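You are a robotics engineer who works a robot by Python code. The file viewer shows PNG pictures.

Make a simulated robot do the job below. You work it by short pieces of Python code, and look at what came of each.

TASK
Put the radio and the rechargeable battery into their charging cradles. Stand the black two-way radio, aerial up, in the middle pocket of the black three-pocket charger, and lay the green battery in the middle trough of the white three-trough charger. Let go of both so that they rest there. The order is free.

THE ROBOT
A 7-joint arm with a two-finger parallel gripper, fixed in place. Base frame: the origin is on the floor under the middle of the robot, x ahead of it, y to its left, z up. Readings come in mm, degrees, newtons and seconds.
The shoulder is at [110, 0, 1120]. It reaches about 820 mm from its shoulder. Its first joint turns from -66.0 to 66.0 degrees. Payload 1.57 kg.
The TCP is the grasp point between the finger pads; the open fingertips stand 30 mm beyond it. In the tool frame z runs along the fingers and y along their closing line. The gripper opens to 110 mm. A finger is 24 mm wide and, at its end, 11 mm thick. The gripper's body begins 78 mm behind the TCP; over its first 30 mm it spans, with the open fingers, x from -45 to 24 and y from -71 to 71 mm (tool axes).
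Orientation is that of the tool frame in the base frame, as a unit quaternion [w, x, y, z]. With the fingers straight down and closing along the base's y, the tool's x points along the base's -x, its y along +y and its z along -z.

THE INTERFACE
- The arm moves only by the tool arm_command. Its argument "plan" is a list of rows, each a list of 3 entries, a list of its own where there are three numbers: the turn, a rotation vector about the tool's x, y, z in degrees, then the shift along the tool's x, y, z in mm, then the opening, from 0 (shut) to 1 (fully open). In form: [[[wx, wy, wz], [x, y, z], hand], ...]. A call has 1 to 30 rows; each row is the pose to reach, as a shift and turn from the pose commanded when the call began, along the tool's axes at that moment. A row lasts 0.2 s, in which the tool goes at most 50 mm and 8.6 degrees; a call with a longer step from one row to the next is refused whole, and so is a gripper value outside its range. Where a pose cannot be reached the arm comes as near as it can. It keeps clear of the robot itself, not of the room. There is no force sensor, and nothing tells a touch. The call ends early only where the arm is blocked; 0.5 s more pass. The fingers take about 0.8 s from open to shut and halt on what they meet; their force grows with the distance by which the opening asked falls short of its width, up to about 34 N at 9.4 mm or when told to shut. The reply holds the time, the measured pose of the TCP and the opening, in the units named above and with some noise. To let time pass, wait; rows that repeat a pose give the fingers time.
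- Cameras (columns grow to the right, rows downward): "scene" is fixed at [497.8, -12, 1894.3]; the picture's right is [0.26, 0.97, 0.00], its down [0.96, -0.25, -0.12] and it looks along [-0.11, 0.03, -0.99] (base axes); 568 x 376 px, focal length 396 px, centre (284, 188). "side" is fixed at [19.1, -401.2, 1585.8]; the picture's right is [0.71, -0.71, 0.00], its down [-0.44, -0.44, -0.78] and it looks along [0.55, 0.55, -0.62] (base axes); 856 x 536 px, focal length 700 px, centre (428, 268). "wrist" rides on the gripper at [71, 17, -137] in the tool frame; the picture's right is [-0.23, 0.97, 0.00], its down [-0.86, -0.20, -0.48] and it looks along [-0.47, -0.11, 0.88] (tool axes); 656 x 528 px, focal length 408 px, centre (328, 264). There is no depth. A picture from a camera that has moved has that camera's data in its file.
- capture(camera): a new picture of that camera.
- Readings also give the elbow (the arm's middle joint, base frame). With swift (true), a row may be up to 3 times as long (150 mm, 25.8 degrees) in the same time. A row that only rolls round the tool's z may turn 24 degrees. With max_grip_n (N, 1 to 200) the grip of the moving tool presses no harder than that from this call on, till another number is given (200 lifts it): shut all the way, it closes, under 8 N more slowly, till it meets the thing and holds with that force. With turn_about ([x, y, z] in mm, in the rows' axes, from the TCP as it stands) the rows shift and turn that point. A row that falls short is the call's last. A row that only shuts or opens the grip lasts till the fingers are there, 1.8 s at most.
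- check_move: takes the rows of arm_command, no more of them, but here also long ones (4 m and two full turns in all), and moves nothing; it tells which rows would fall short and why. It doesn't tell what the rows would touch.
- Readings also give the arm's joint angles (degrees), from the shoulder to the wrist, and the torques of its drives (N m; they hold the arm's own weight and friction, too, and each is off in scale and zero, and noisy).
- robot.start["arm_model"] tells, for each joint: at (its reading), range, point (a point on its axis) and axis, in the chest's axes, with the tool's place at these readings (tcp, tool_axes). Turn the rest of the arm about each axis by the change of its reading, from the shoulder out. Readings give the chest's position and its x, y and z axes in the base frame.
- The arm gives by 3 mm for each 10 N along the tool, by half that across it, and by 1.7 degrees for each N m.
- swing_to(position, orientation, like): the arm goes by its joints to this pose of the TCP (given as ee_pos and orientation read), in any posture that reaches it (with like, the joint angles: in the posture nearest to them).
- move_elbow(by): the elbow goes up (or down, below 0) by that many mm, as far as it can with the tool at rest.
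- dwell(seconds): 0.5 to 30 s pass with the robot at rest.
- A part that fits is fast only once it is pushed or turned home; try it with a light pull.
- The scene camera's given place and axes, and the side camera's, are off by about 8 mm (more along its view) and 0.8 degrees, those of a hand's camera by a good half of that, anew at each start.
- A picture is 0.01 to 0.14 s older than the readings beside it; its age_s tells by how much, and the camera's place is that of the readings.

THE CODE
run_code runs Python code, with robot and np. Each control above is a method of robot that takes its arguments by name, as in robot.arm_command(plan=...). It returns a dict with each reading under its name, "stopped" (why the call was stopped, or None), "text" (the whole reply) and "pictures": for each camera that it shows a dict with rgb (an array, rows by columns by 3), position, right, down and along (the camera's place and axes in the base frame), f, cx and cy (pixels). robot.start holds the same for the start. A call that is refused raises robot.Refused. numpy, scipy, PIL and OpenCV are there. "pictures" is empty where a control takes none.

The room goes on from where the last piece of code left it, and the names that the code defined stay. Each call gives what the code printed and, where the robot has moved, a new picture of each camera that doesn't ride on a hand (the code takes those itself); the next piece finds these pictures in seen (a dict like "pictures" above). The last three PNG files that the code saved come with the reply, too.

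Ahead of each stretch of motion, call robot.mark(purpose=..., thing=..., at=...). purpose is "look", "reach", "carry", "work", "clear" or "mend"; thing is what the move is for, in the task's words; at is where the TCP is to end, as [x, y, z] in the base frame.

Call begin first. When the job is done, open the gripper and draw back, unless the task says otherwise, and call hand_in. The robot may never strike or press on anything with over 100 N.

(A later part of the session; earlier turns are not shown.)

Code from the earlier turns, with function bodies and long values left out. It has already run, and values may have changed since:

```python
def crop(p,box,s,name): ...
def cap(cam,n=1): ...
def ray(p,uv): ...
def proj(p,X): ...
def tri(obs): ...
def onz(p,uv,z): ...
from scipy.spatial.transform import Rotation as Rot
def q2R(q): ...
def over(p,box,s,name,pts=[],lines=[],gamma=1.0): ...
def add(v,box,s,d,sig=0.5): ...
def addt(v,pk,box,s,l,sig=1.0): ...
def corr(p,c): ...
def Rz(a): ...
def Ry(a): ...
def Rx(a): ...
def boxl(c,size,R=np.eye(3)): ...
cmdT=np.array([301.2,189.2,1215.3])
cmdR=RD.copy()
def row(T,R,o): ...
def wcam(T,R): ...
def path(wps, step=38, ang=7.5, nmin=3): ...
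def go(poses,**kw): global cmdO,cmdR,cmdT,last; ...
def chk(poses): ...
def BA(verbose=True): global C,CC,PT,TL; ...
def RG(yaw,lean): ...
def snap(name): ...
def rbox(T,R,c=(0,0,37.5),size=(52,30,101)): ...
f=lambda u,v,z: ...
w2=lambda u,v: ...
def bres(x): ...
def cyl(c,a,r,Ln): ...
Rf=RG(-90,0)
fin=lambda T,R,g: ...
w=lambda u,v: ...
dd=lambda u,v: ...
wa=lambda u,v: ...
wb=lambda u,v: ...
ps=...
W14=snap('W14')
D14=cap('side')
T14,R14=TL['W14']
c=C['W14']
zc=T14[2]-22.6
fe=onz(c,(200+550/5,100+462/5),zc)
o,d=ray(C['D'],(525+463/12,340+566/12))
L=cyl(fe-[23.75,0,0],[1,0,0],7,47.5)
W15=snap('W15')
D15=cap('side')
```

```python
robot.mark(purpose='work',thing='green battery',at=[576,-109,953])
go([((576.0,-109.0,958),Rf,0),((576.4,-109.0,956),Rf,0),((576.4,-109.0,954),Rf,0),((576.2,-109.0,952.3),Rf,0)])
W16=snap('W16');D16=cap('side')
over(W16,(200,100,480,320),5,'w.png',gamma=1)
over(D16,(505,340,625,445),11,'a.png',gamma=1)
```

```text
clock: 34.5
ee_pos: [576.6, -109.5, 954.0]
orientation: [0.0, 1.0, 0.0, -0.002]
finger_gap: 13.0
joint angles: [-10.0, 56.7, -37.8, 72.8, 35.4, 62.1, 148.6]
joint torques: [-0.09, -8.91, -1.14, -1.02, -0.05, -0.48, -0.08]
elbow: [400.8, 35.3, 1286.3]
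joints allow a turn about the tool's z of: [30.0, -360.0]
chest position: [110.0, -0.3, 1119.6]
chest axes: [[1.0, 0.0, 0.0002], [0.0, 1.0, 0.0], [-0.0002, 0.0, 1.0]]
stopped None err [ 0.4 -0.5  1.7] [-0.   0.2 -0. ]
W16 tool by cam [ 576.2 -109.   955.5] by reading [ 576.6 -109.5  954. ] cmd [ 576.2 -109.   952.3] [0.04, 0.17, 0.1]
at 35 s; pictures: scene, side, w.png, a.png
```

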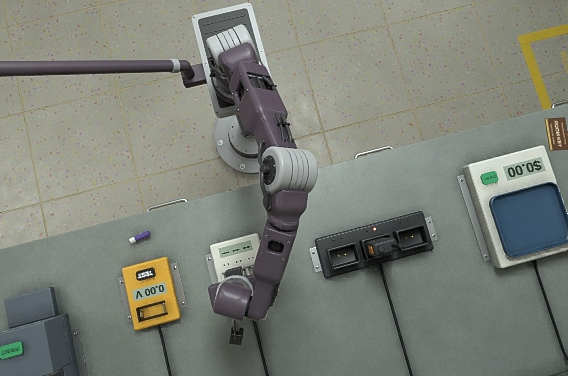

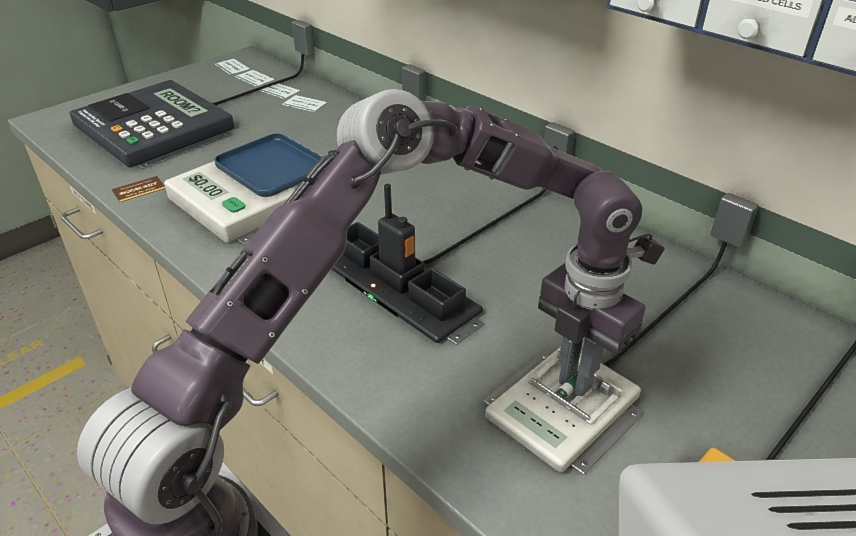

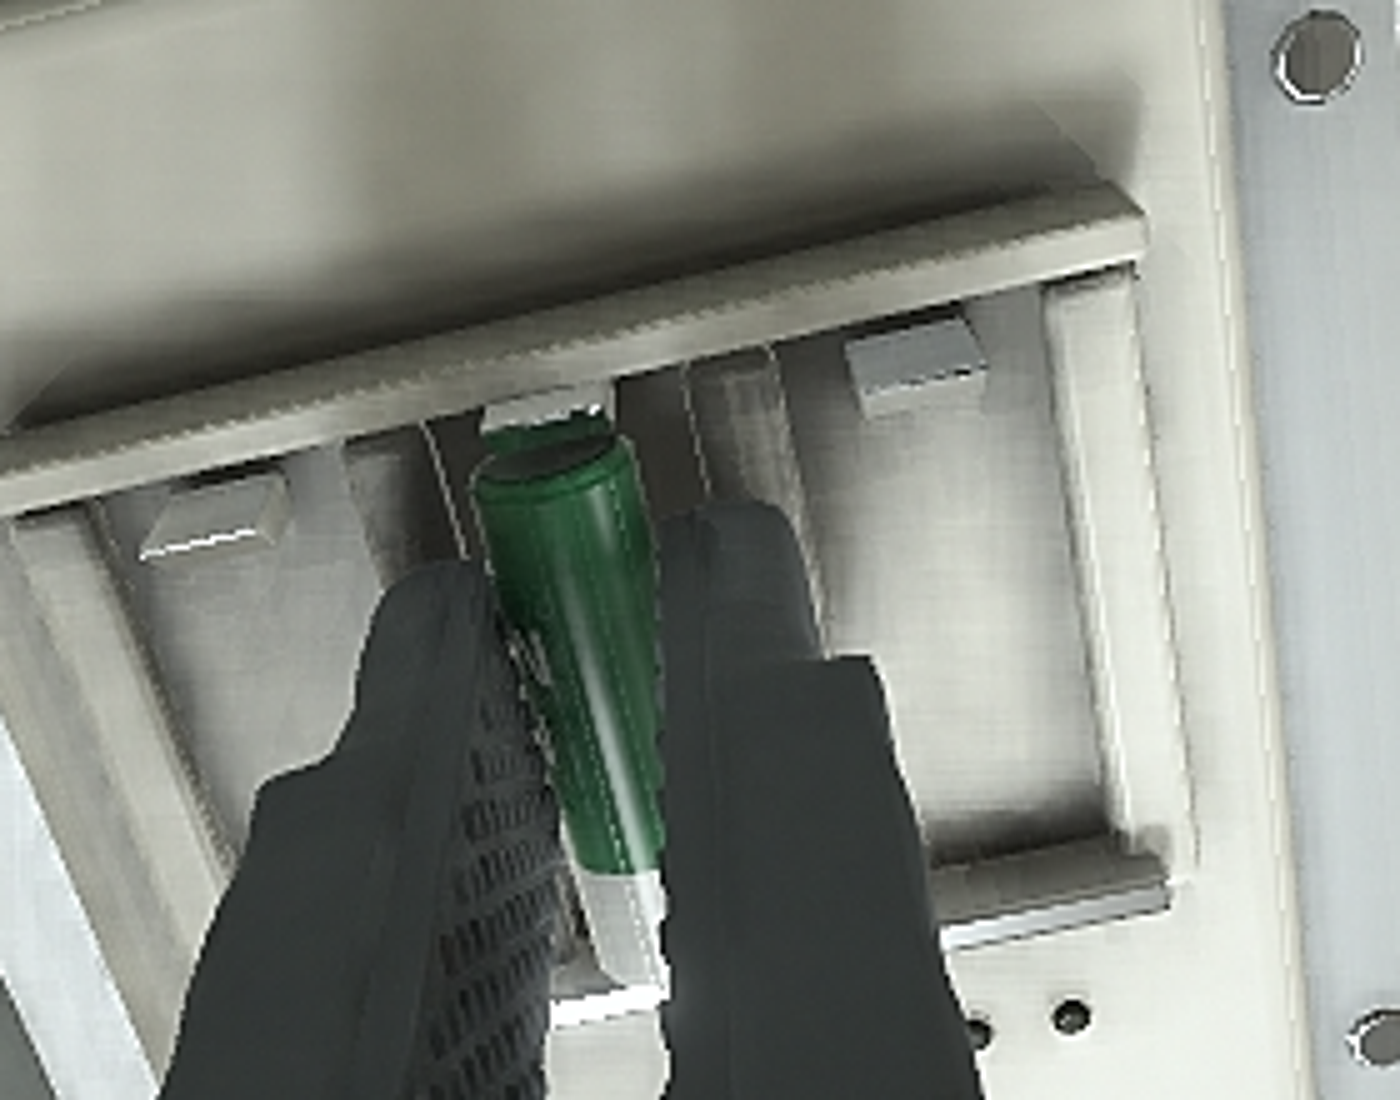

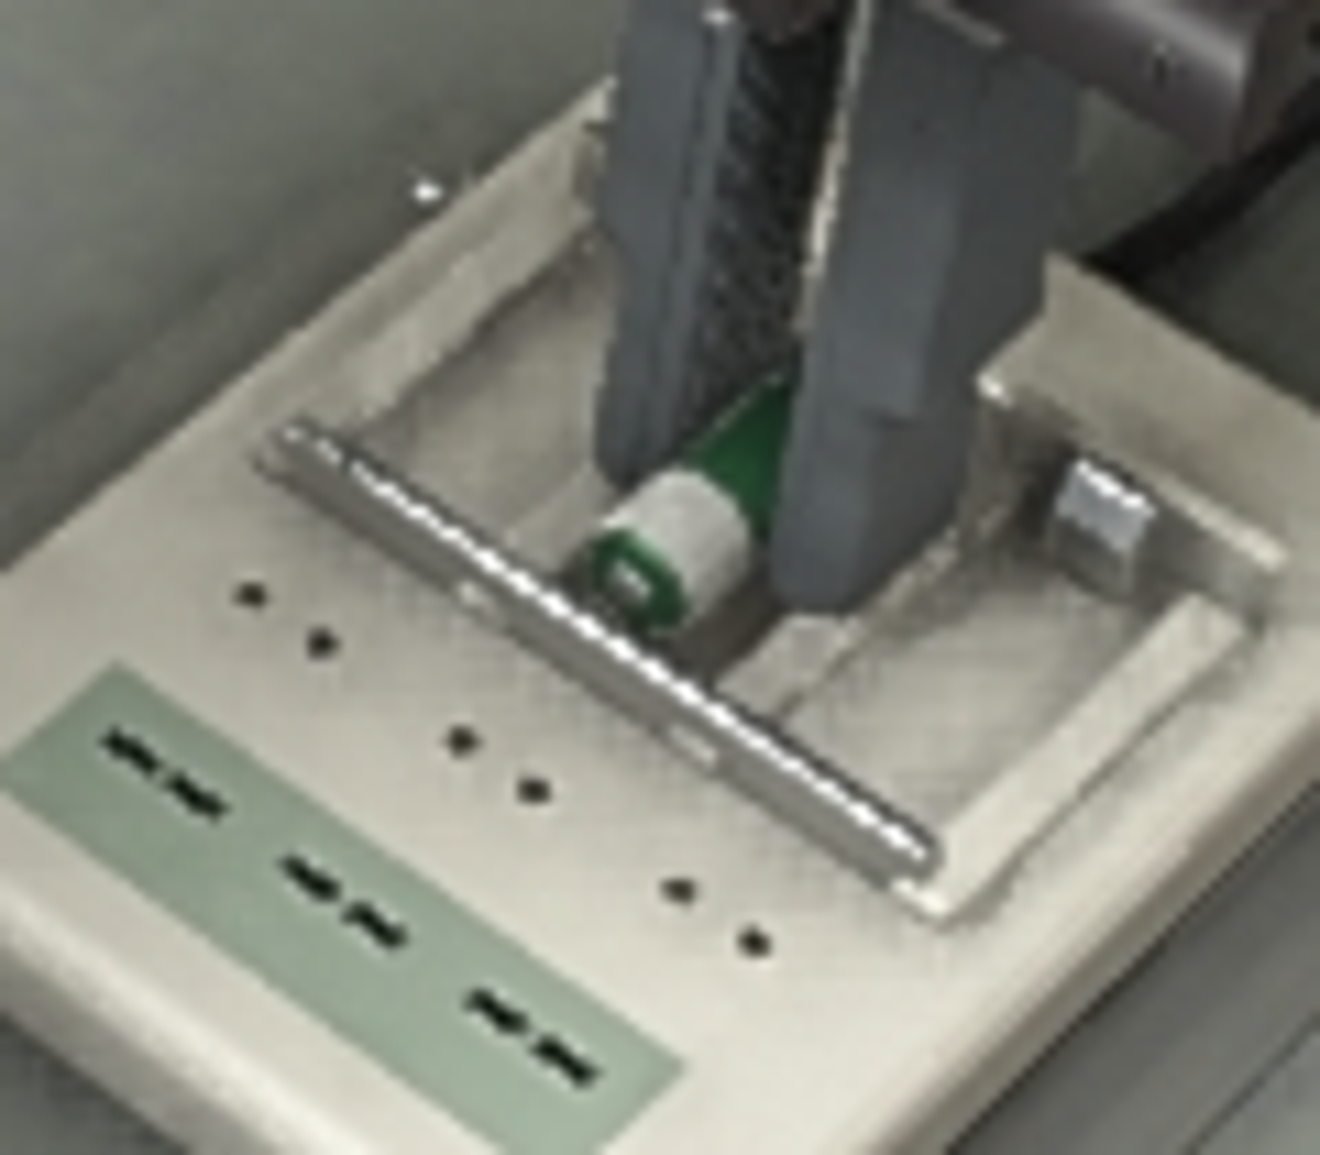

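```python
Pv=cmdT+[-12,0,-29.4];T_0=cmdT.copy()
ps=[]
for a,dx,dz in [(2,0,.3),(4,0,.5),(5.5,-.3,.6),(5.5,-1.1,.6)]:
    ps.append((Pv+Ry(-a)@(T_0-Pv)+[dx,0,dz],Ry(-a)@Rf,0))
for p in ps: print(p[0])
go(ps)
W17=snap('W17');D17=cap('side')
over(W17,(200,100,480,320),5,'w.png',gamma=1)
over(D17,(505,340,625,445),11,'a.png',gamma=1)
```

```text
[ 575.2 -109.   953. ]
[ 574.1 -109.   953.6]
[ 573.  -109.   953.9]
[ 572.2 -109.   953.9]
clock: 35.4
ee_pos: [571.8, -110.3, 955.7]
orientation: [0.001, 0.999, -0.002, 0.051]
finger_gap: 12.6
joint angles: [-11.2, 52.9, -37.6, 81.5, 39.2, 52.9, 143.4]
joint torques: [-0.57, -8.54, -1.1, 0.23, -0.52, 0.9, -0.06]
elbow: [389.7, 38.1, 1306.8]
joints allow a turn about the tool's z of: [40.0, -360.0]
chest position: [110.2, -0.3, 1119.6]
chest axes: [[1.0, 0.0, 0.0], [0.0, 1.0, 0.0], [0.0, 0.0, 1.0]]
stopped None err [-0.4 -1.3  1.8] [-0.1 -0.3 -0.2]
W17 tool by cam [ 573.7 -110.   956.7] by reading [ 571.8 -110.3  955.7] cmd [ 572.2 -109.   953.9] [-0.02, -0.16, 0.01]
at 35 s; pictures: scene, side, w.png, a.png
```

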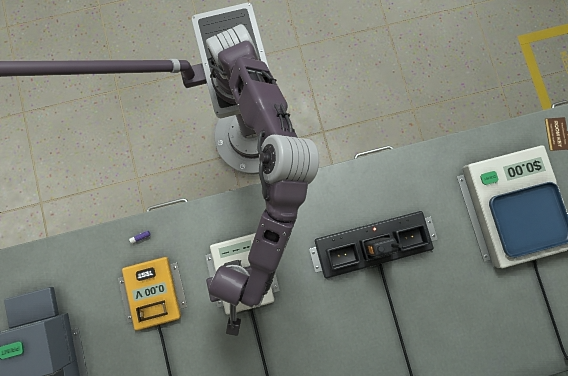

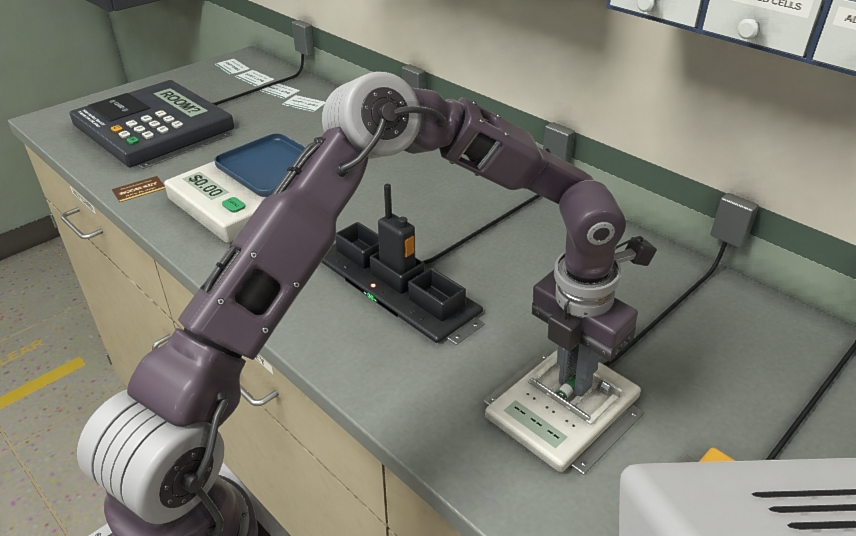

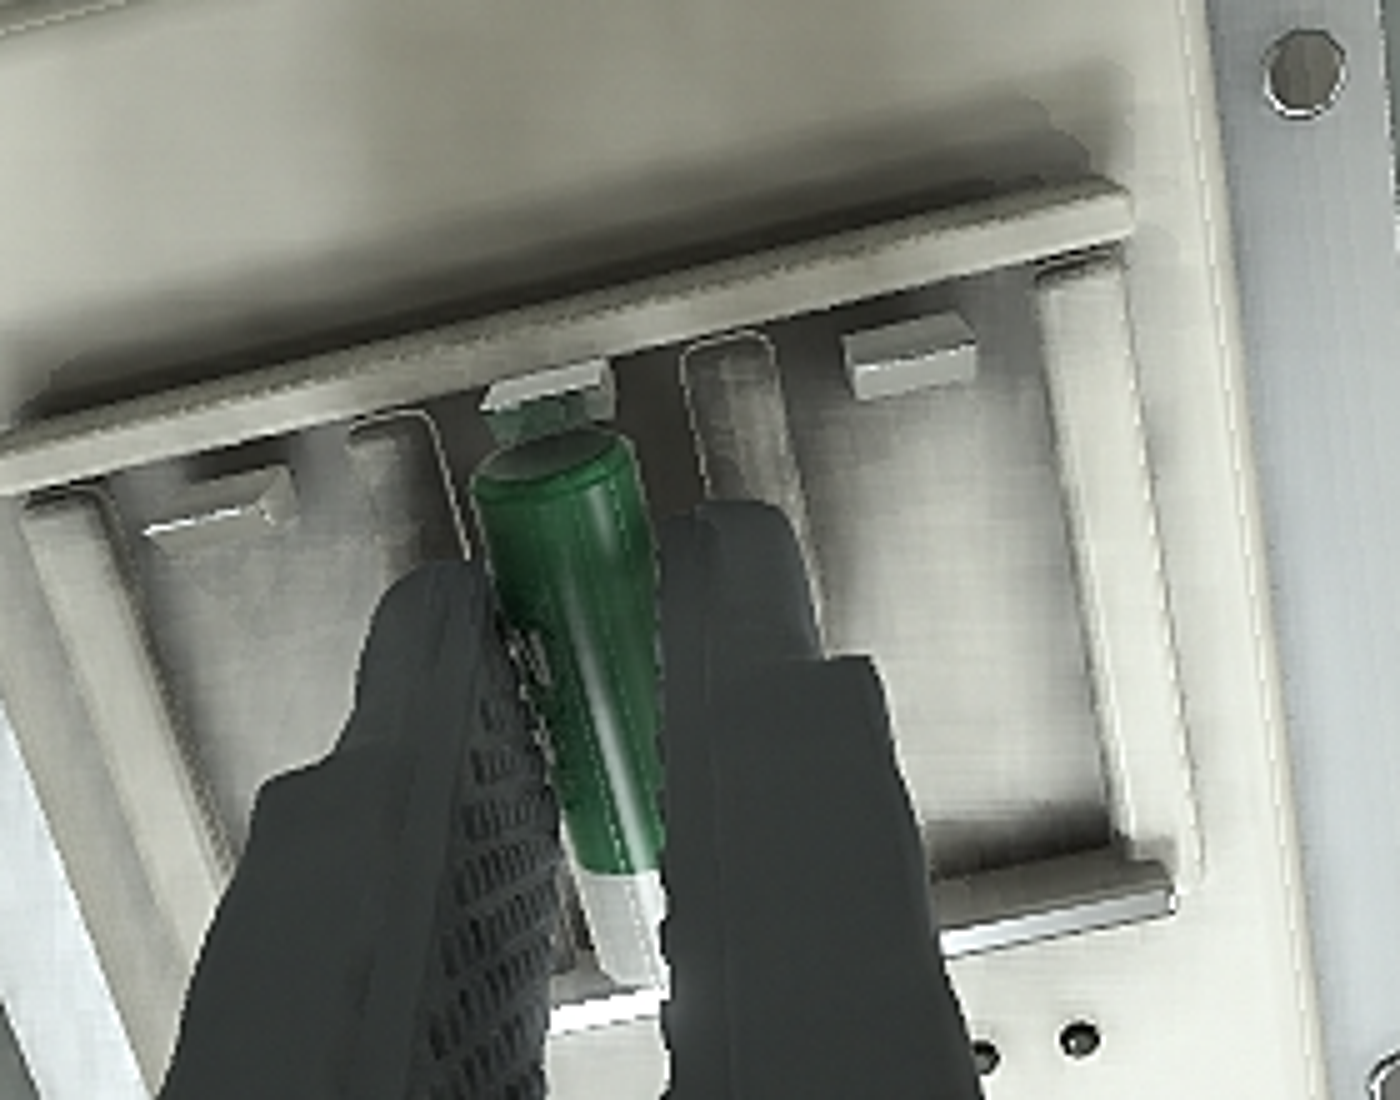

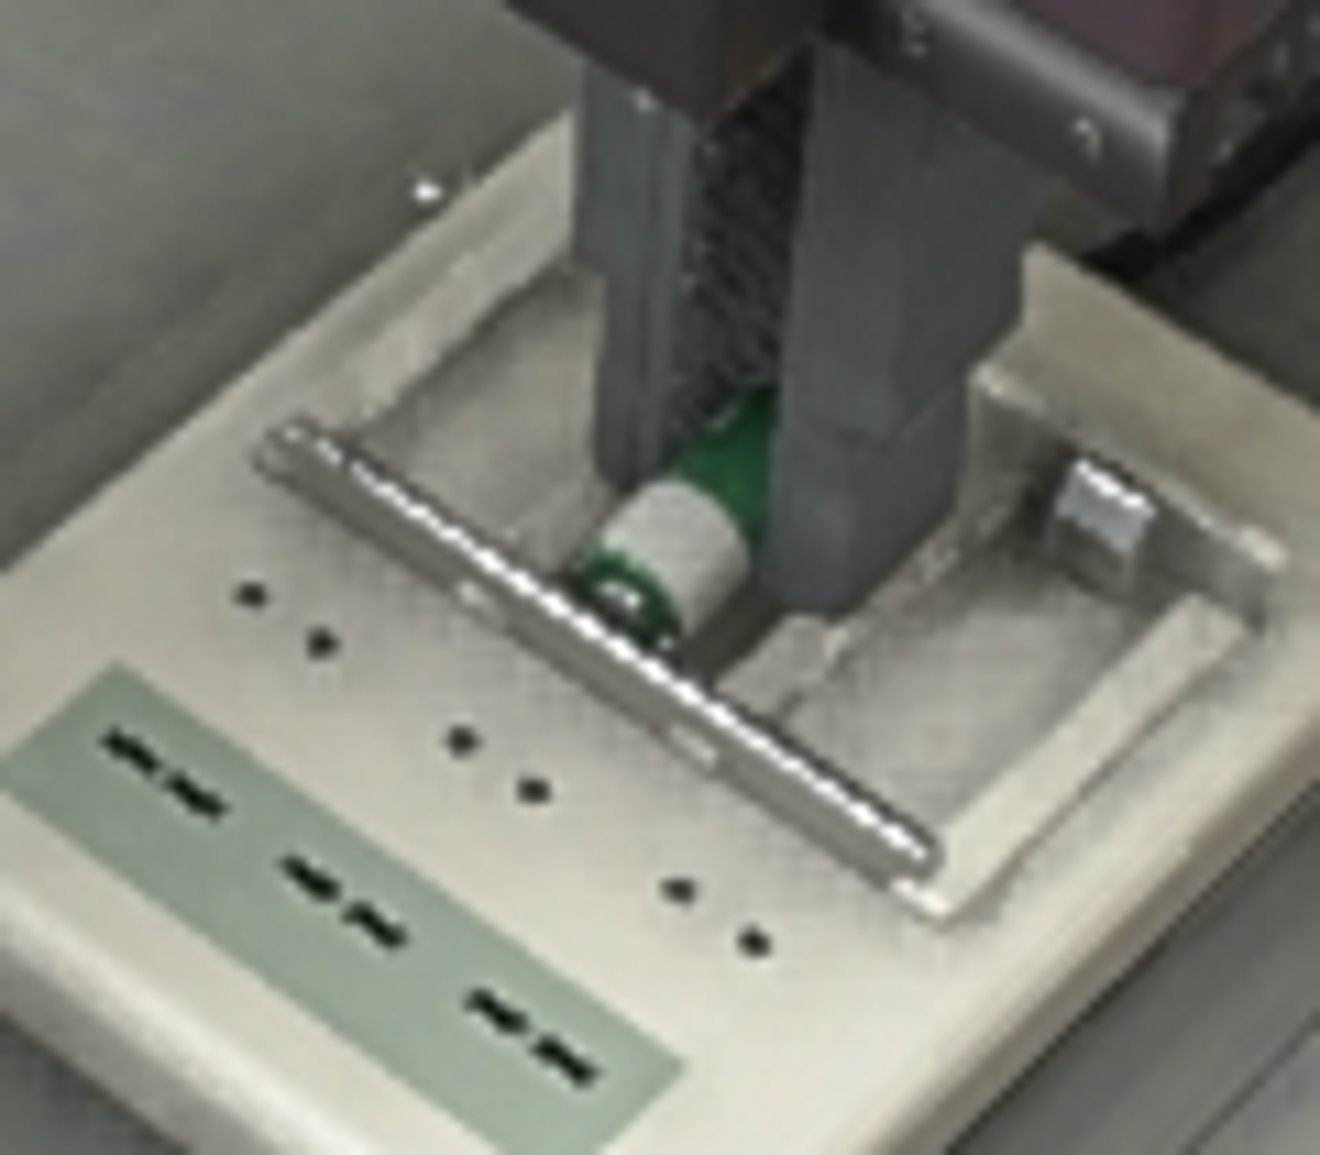

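```python
robot.mark(purpose='clear',thing='green battery',at=[571,-109,975])
T1=cmdT+[0,0,1.2];R1=cmdR.copy()
go([(T1,R1,0),(T1,R1,0.2),(T1+[0,0,6],Ry(-4)@Rf,0.2),((572,-109,969),Ry(-1.5)@Rf,0.2),((572,-109,975),Rf,0.2)])
W18=snap('W18');D18=cap('side')
over(W18,(200,100,480,320),5,'w.png',gamma=1)
over(D18,(505,340,625,445),11,'a.png',gamma=1)
```

```text
clock: 37.3
ee_pos: [571.8, -109.6, 975.9]
orientation: [0.0, 1.0, -0.002, 0.001]
finger_gap: 21.7
joint angles: [-10.7, 54.1, -38.7, 73.7, 34.4, 63.6, 148.8]
joint torques: [0.15, -12.51, -2.03, -2.14, -0.42, -0.03, -0.05]
elbow: [391.9, 36.4, 1300.3]
joints allow a turn about the tool's z of: [30.0, -360.0]
chest position: [110.2, -0.3, 1119.6]
chest axes: [[1.0, 0.0, 0.0], [0.0, 1.0, 0.0], [0.0, 0.0, 1.0]]
stopped None err [-0.2 -0.6  0.9] [ 0.  -0.1 -0.2]
W18 tool by cam [ 572.4 -109.1  975. ] by reading [ 571.8 -109.6  975.9] cmd [ 572. -109.  975.] [-0.05, -0.12, -0.08]
at 37 s; pictures: scene, side, w.png, a.png
```

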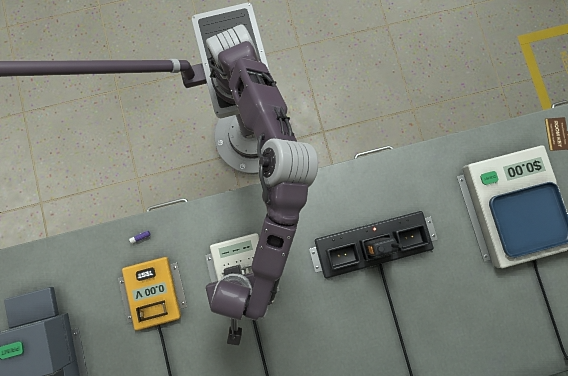

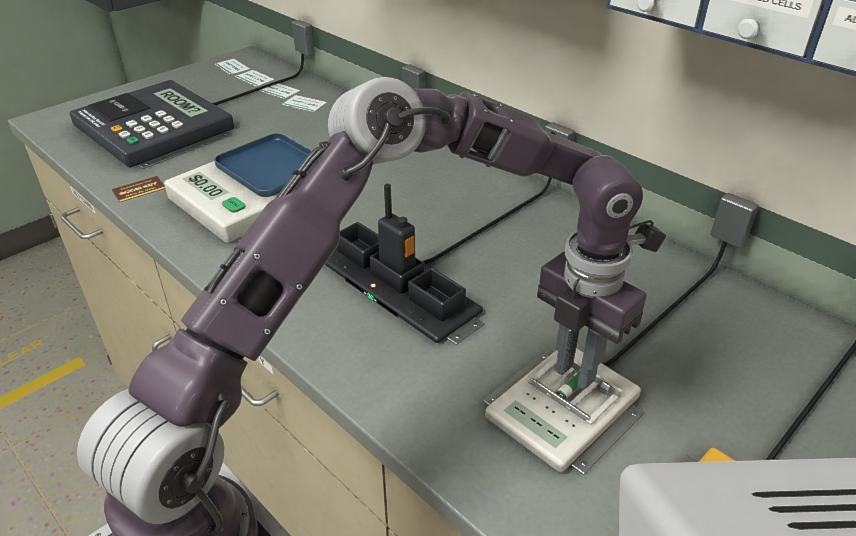

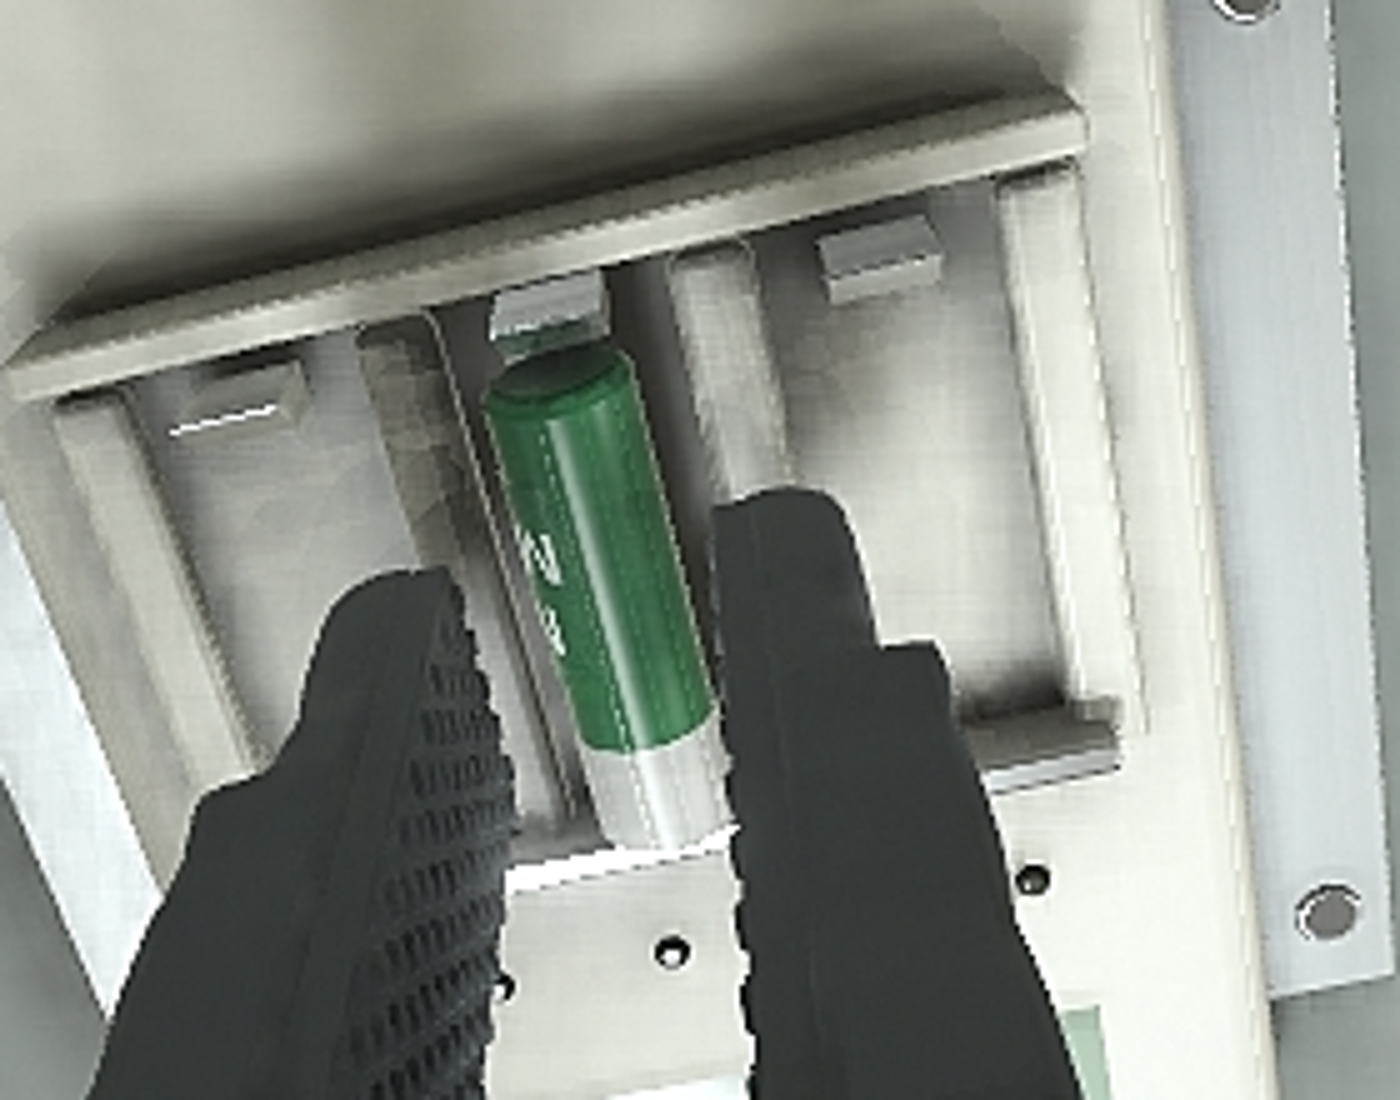

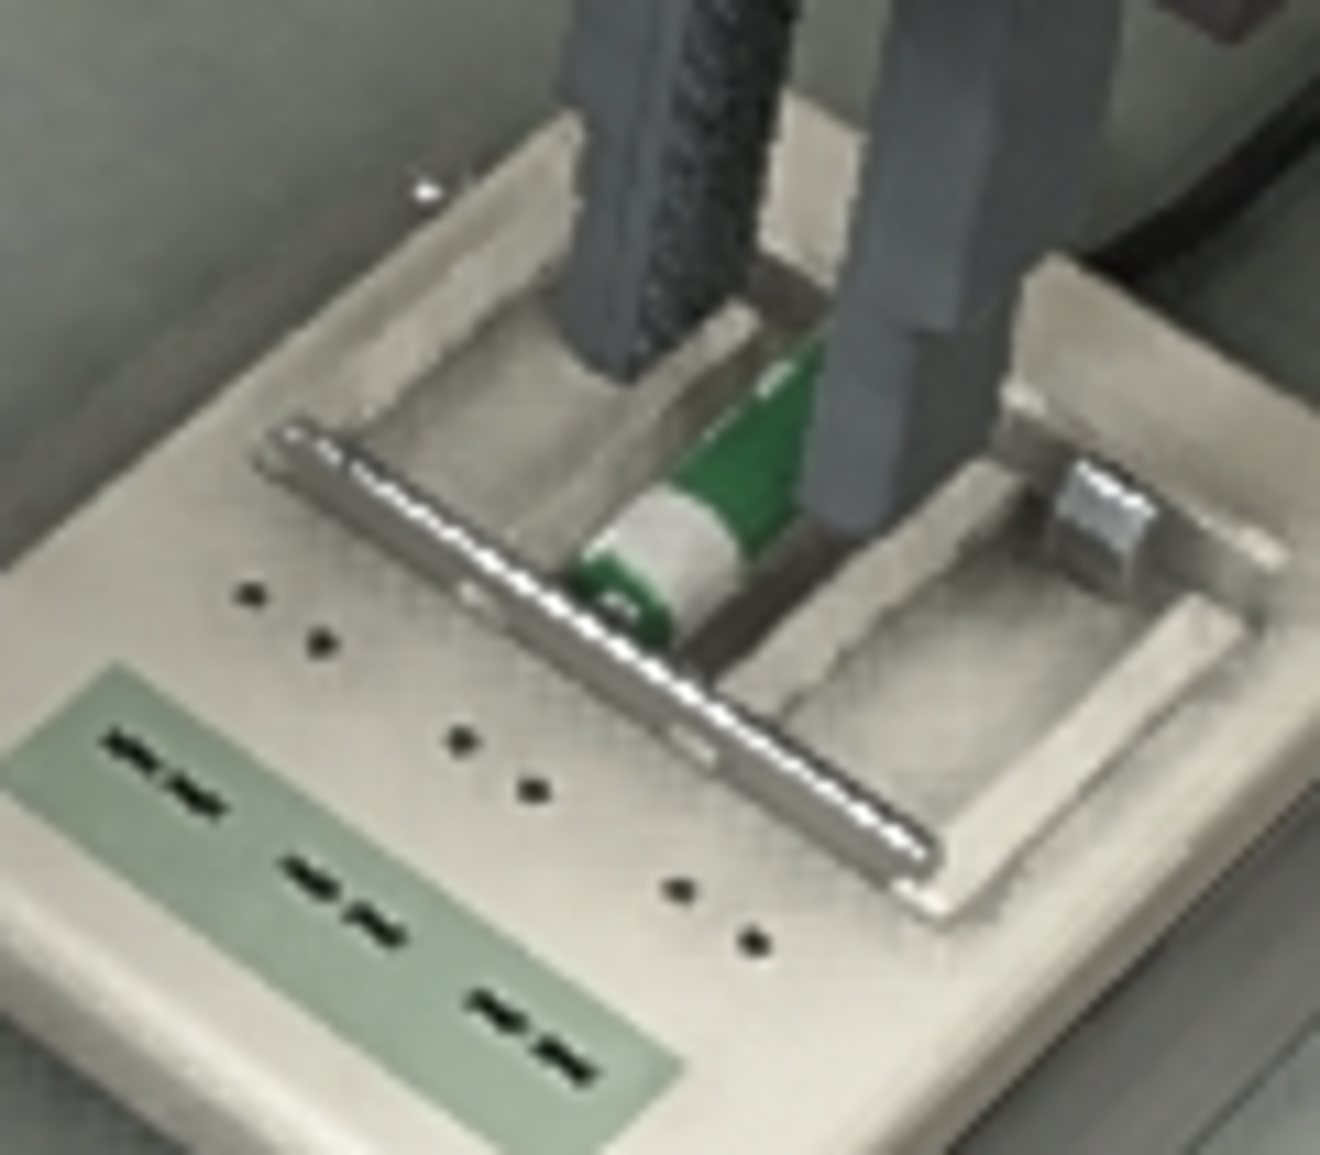

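```python
robot.mark(purpose='work',thing='green battery',at=[572,-109.5,963])
x,y=571.5,-109.2
go([(cmdT,Rf,0.0)]+[((x,y,z),Rf,0.0) for z in (971.5,968.5,966,963.5,961.5)])
W19=snap('W19');D19=cap('side')
over(W19,(200,100,480,340),5,'w.png',gamma=1)
over(D19,(505,340,625,445),11,'a.png',gamma=1)
```

```text
clock: 39.8
ee_pos: [573.0, -109.3, 962.7]
orientation: [-0.001, 1.0, -0.002, 0.0]
finger_gap: 0.1
joint angles: [-10.5, 55.2, -38.2, 74.3, 35.1, 62.0, 148.3]
joint torques: [-0.08, -9.51, -1.45, -0.83, -0.21, -0.23, -0.06]
elbow: [394.8, 37.2, 1297.8]
joints allow a turn about the tool's z of: [30.0, -360.0]
chest position: [110.1, -0.3, 1119.6]
chest axes: [[1.0, 0.0, 0.0001], [0.0, 1.0, 0.0], [-0.0001, 0.0, 1.0]]
stopped None err [ 1.5 -0.1  1.2] [ 0.1  0.  -0.2]
W19 tool by cam [ 572.1 -110.1  964.6] by reading [ 573.  -109.3  962.7] cmd [ 571.5 -109.2  961.5] [-0.05, -0.01, -0.12]
at 40 s; pictures: scene, side, w.png, a.png
```

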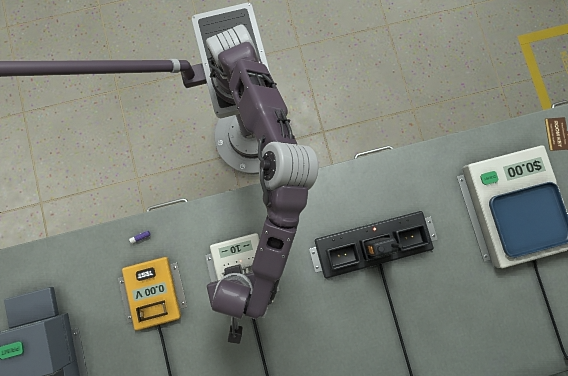

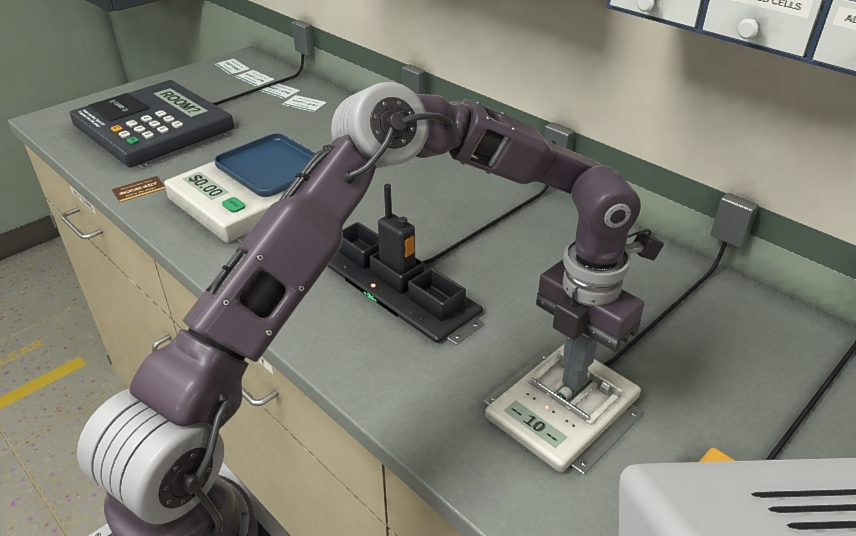

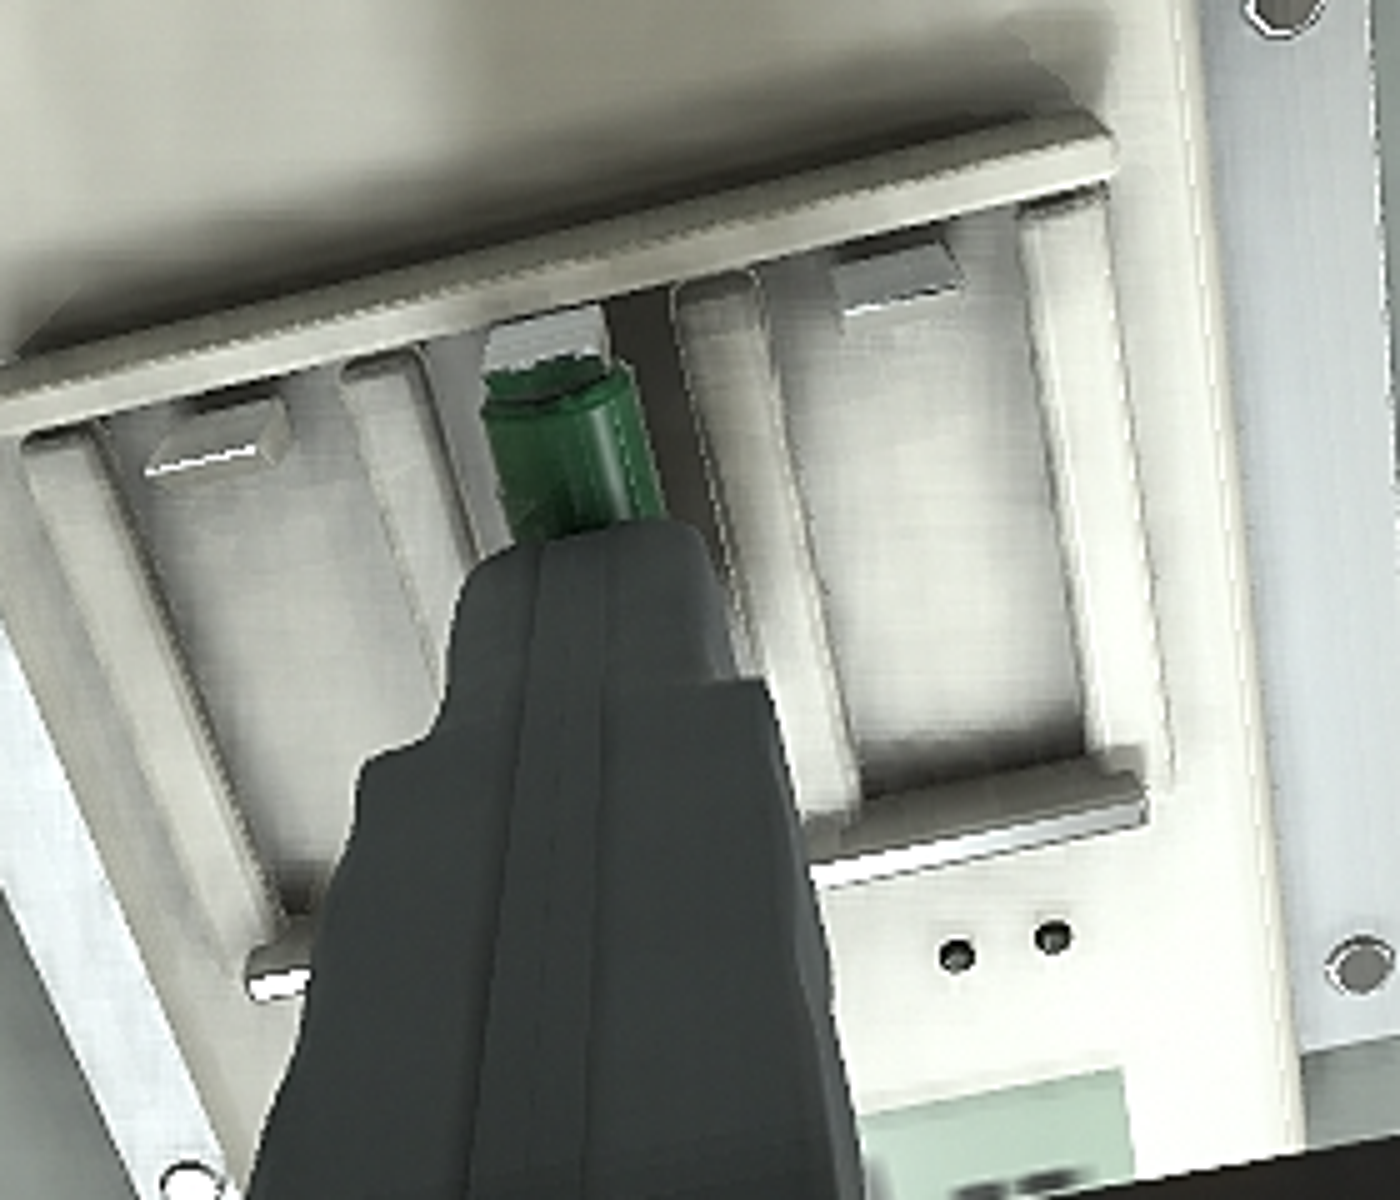

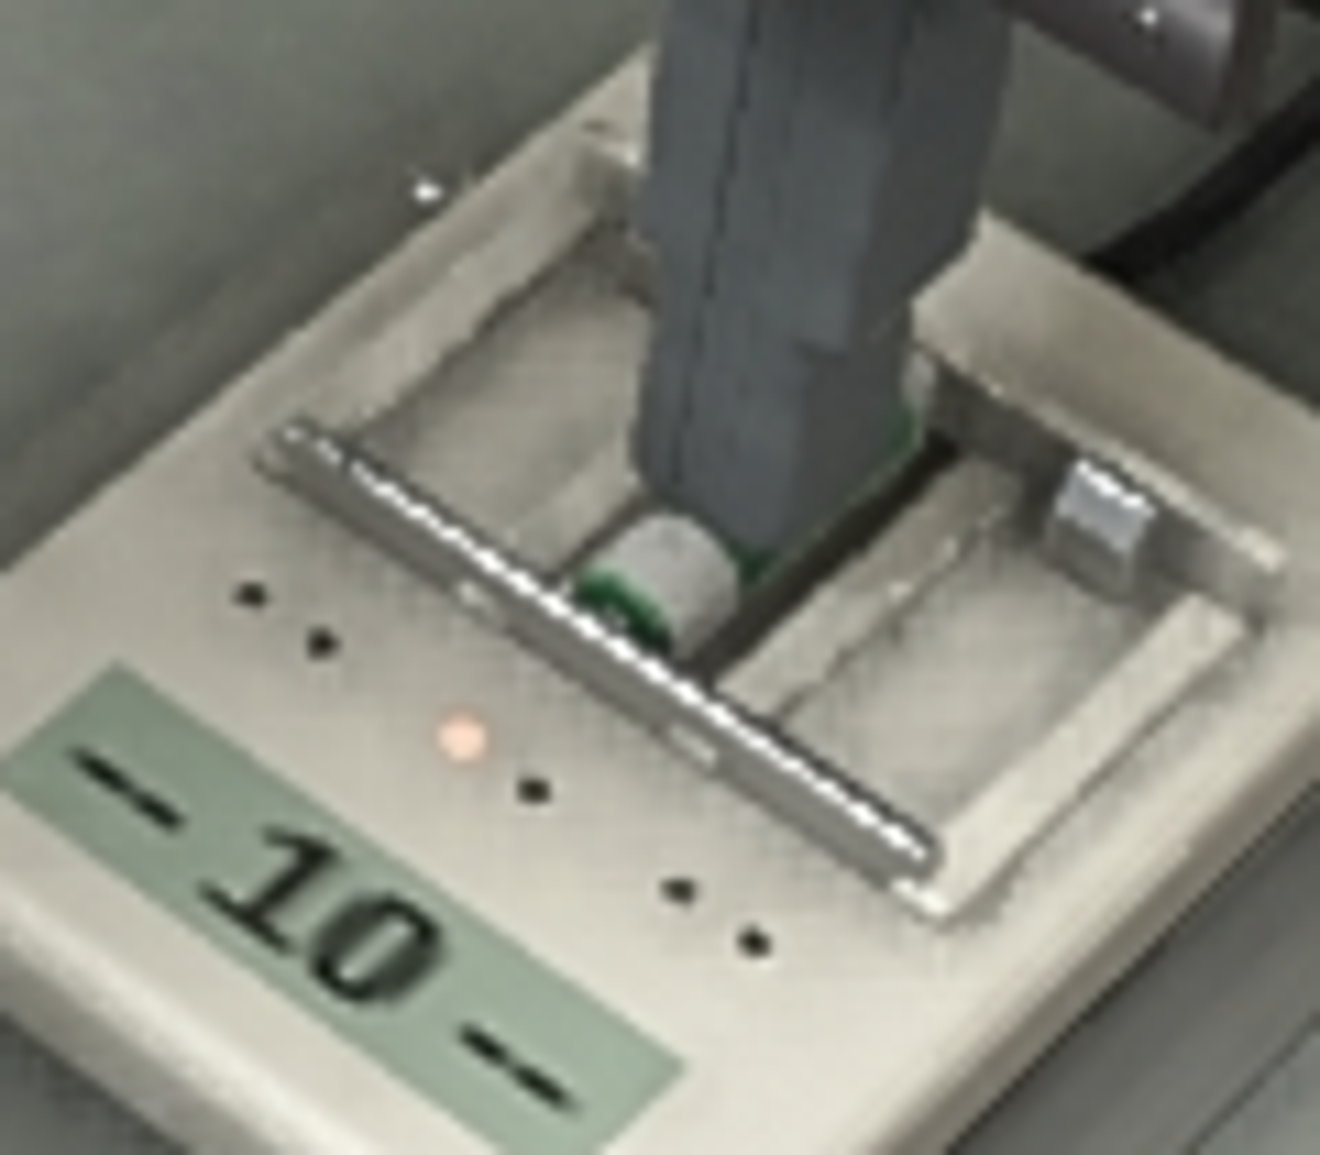

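```python
robot.mark(purpose='clear',thing='green battery',at=[520,-109,1100])
ps=path([((571.5,-109.2,985),Rf,0.0),((556,-109,1050),Rf,0.7),((520,-109,1100),Rf,1.0)],step=30)
chk(ps)
go(ps,max_grip_n=200)
W20=snap('W20');D20=cap('side')
over(W20,(100,0,560,340),3,'w.png',gamma=1)
over(D20,(300,170,660,500),4,'a.png',gamma=.85)
```

```text
6 every row is in reach
clock: 41.4
ee_pos: [516.4, -109.5, 1099.6]
orientation: [-0.001, 1.0, -0.002, 0.0]
finger_gap: 110.3
joint angles: [-16.0, 37.1, -45.2, 78.8, 26.4, 74.7, 150.0]
joint torques: [-0.14, -9.11, -1.72, -3.02, -0.51, 0.01, 0.03]
elbow: [324.9, 41.8, 1376.9]
joints allow a turn about the tool's z of: [40.0, -360.0]
chest position: [110.2, -0.3, 1119.6]
chest axes: [[1.0, 0.0, 0.0], [0.0, 1.0, 0.0], [0.0, 0.0, 1.0]]
stopped None err [-3.6 -0.5 -0.4] [ 0.1  0.  -0.2]
W20 tool by cam [ 517.  -107.8 1100. ] by reading [ 516.4 -109.5 1099.6] cmd [ 520. -109. 1100.] [-0.0, -0.07, -0.04]
at 41 s; pictures: scene, side, w.png, a.png
```

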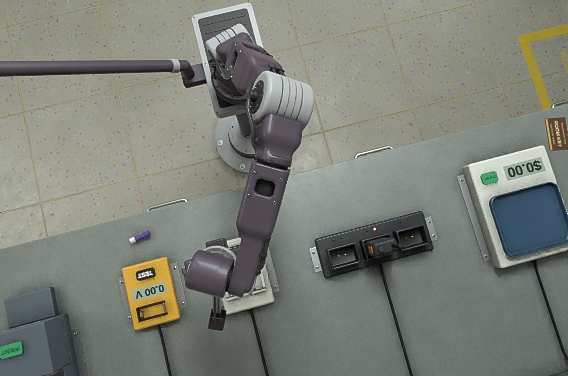

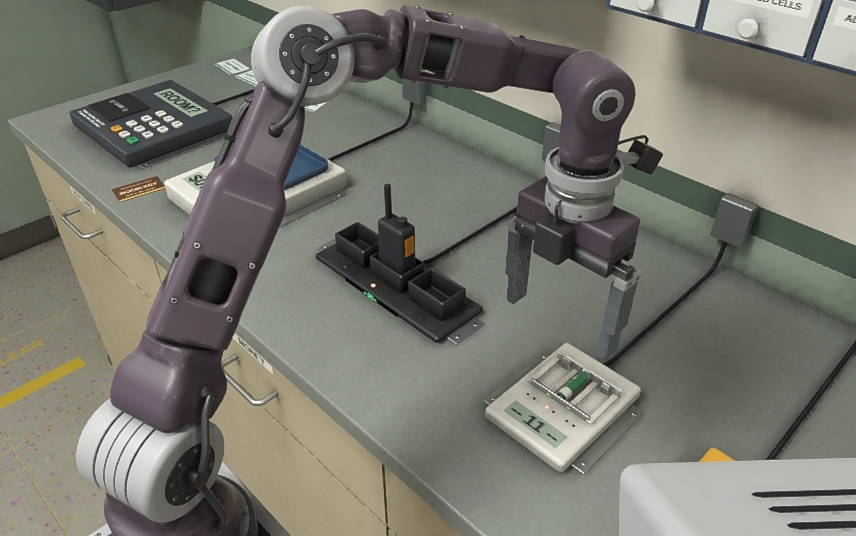

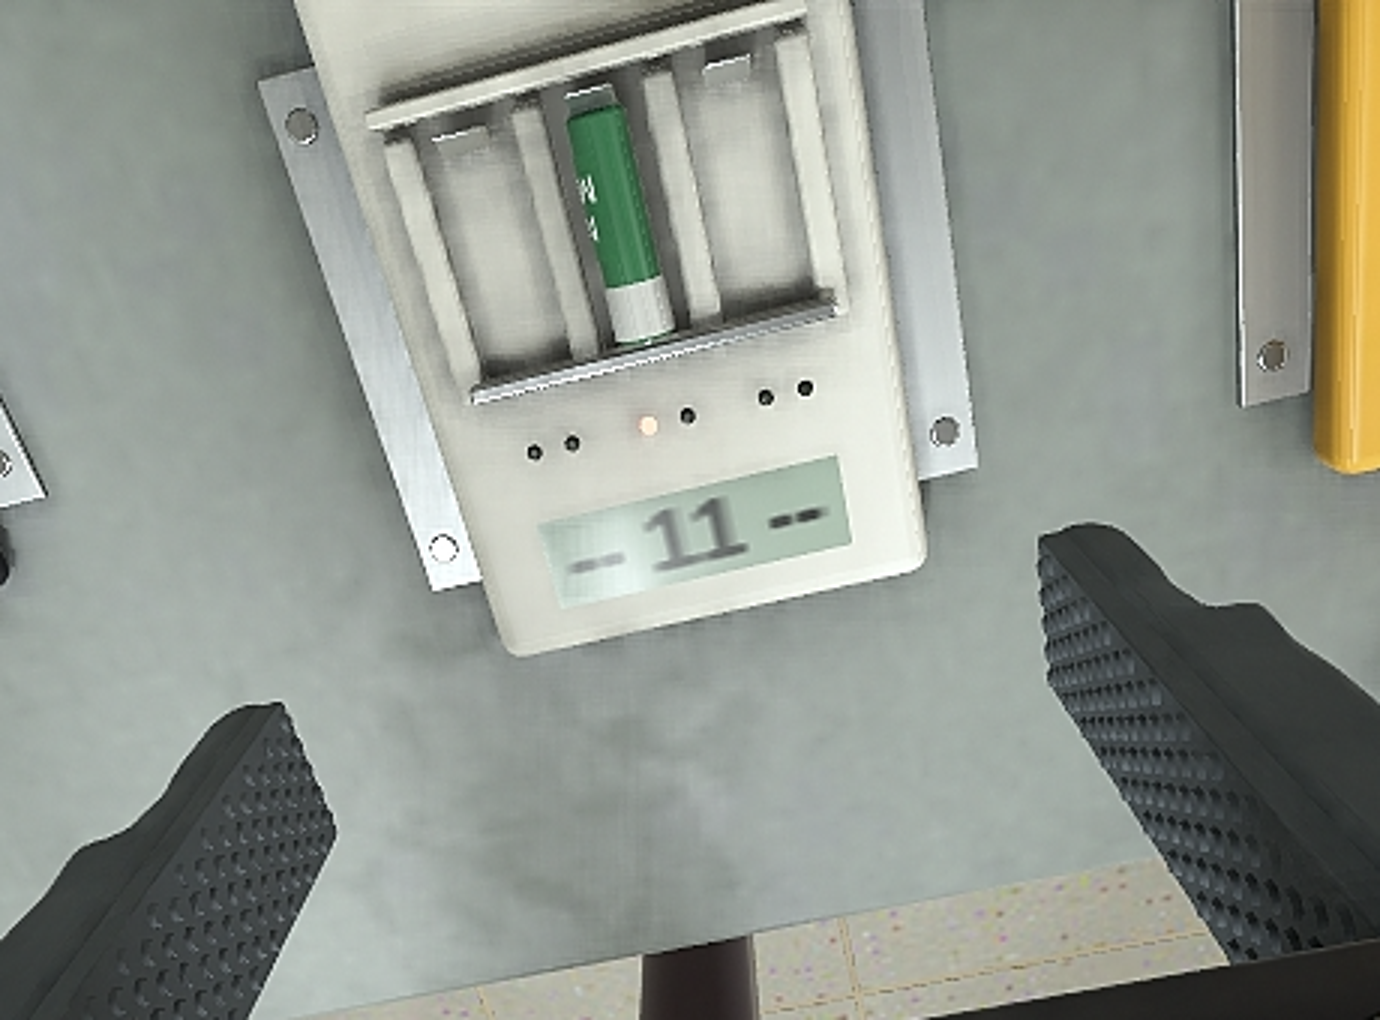

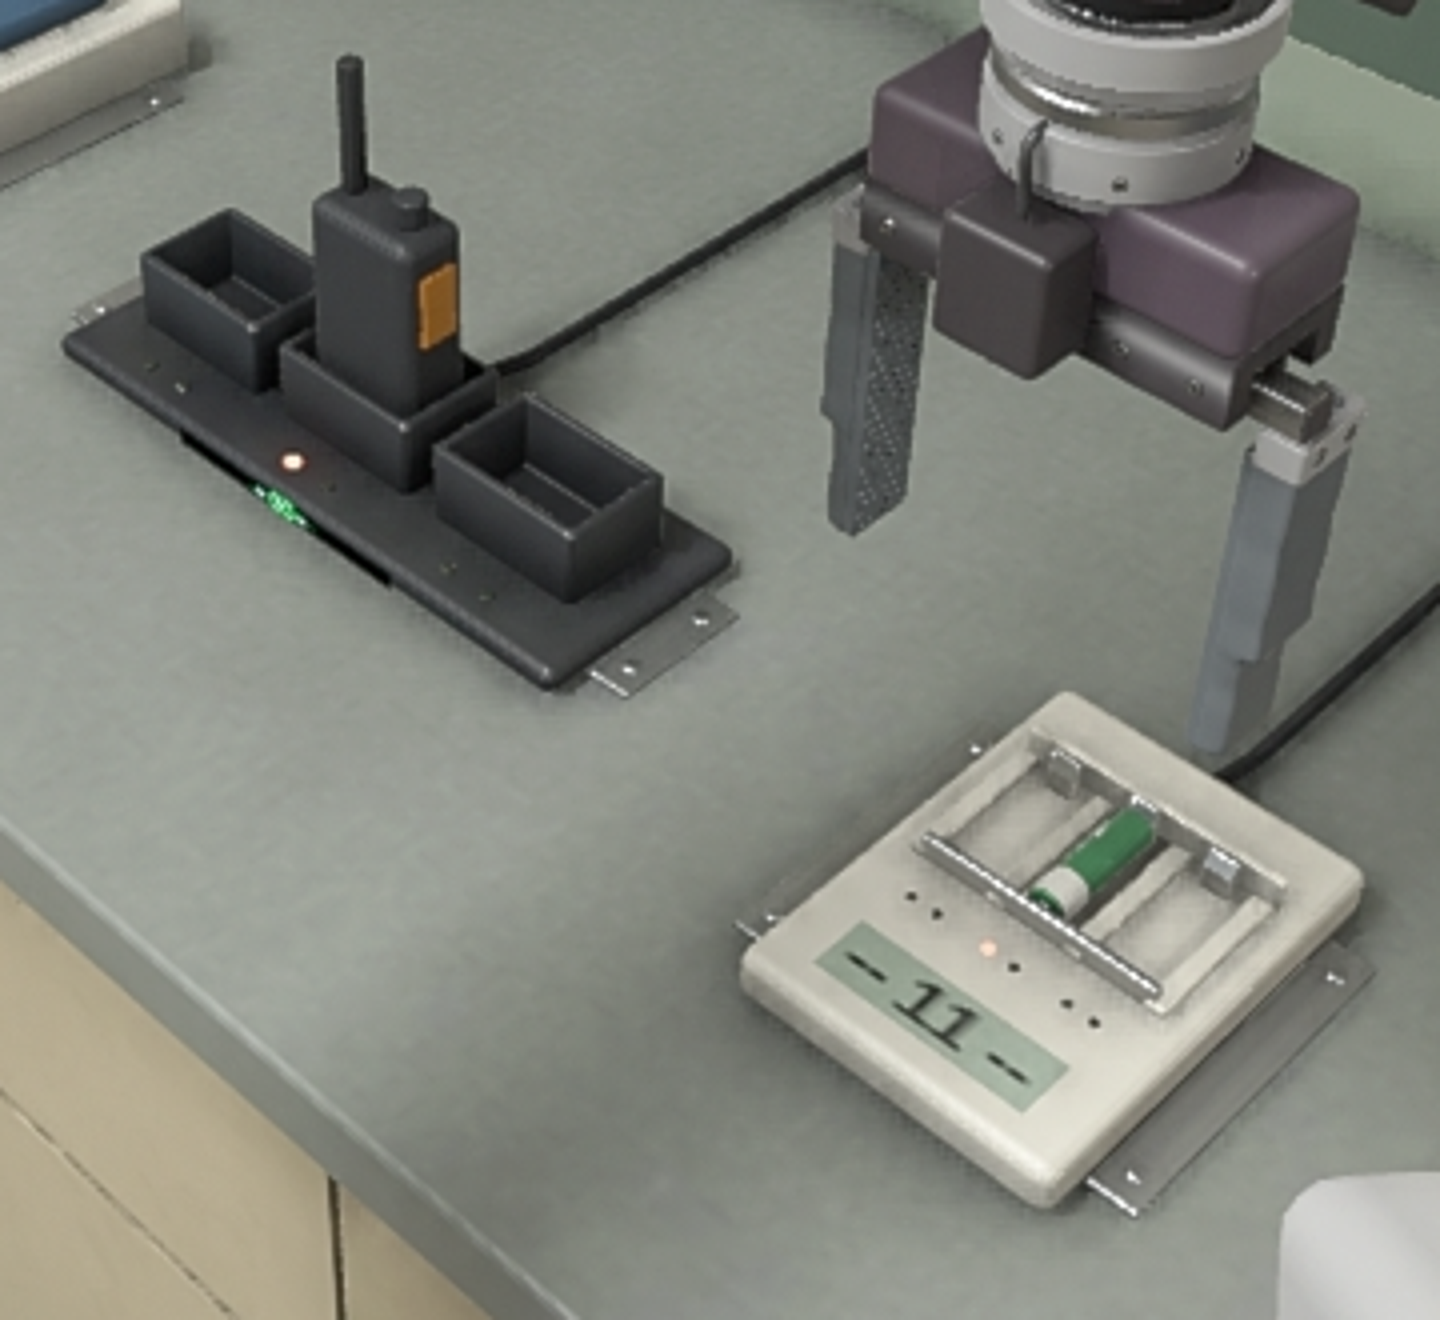

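Request:
hand_in()

```text
Handed in.
```

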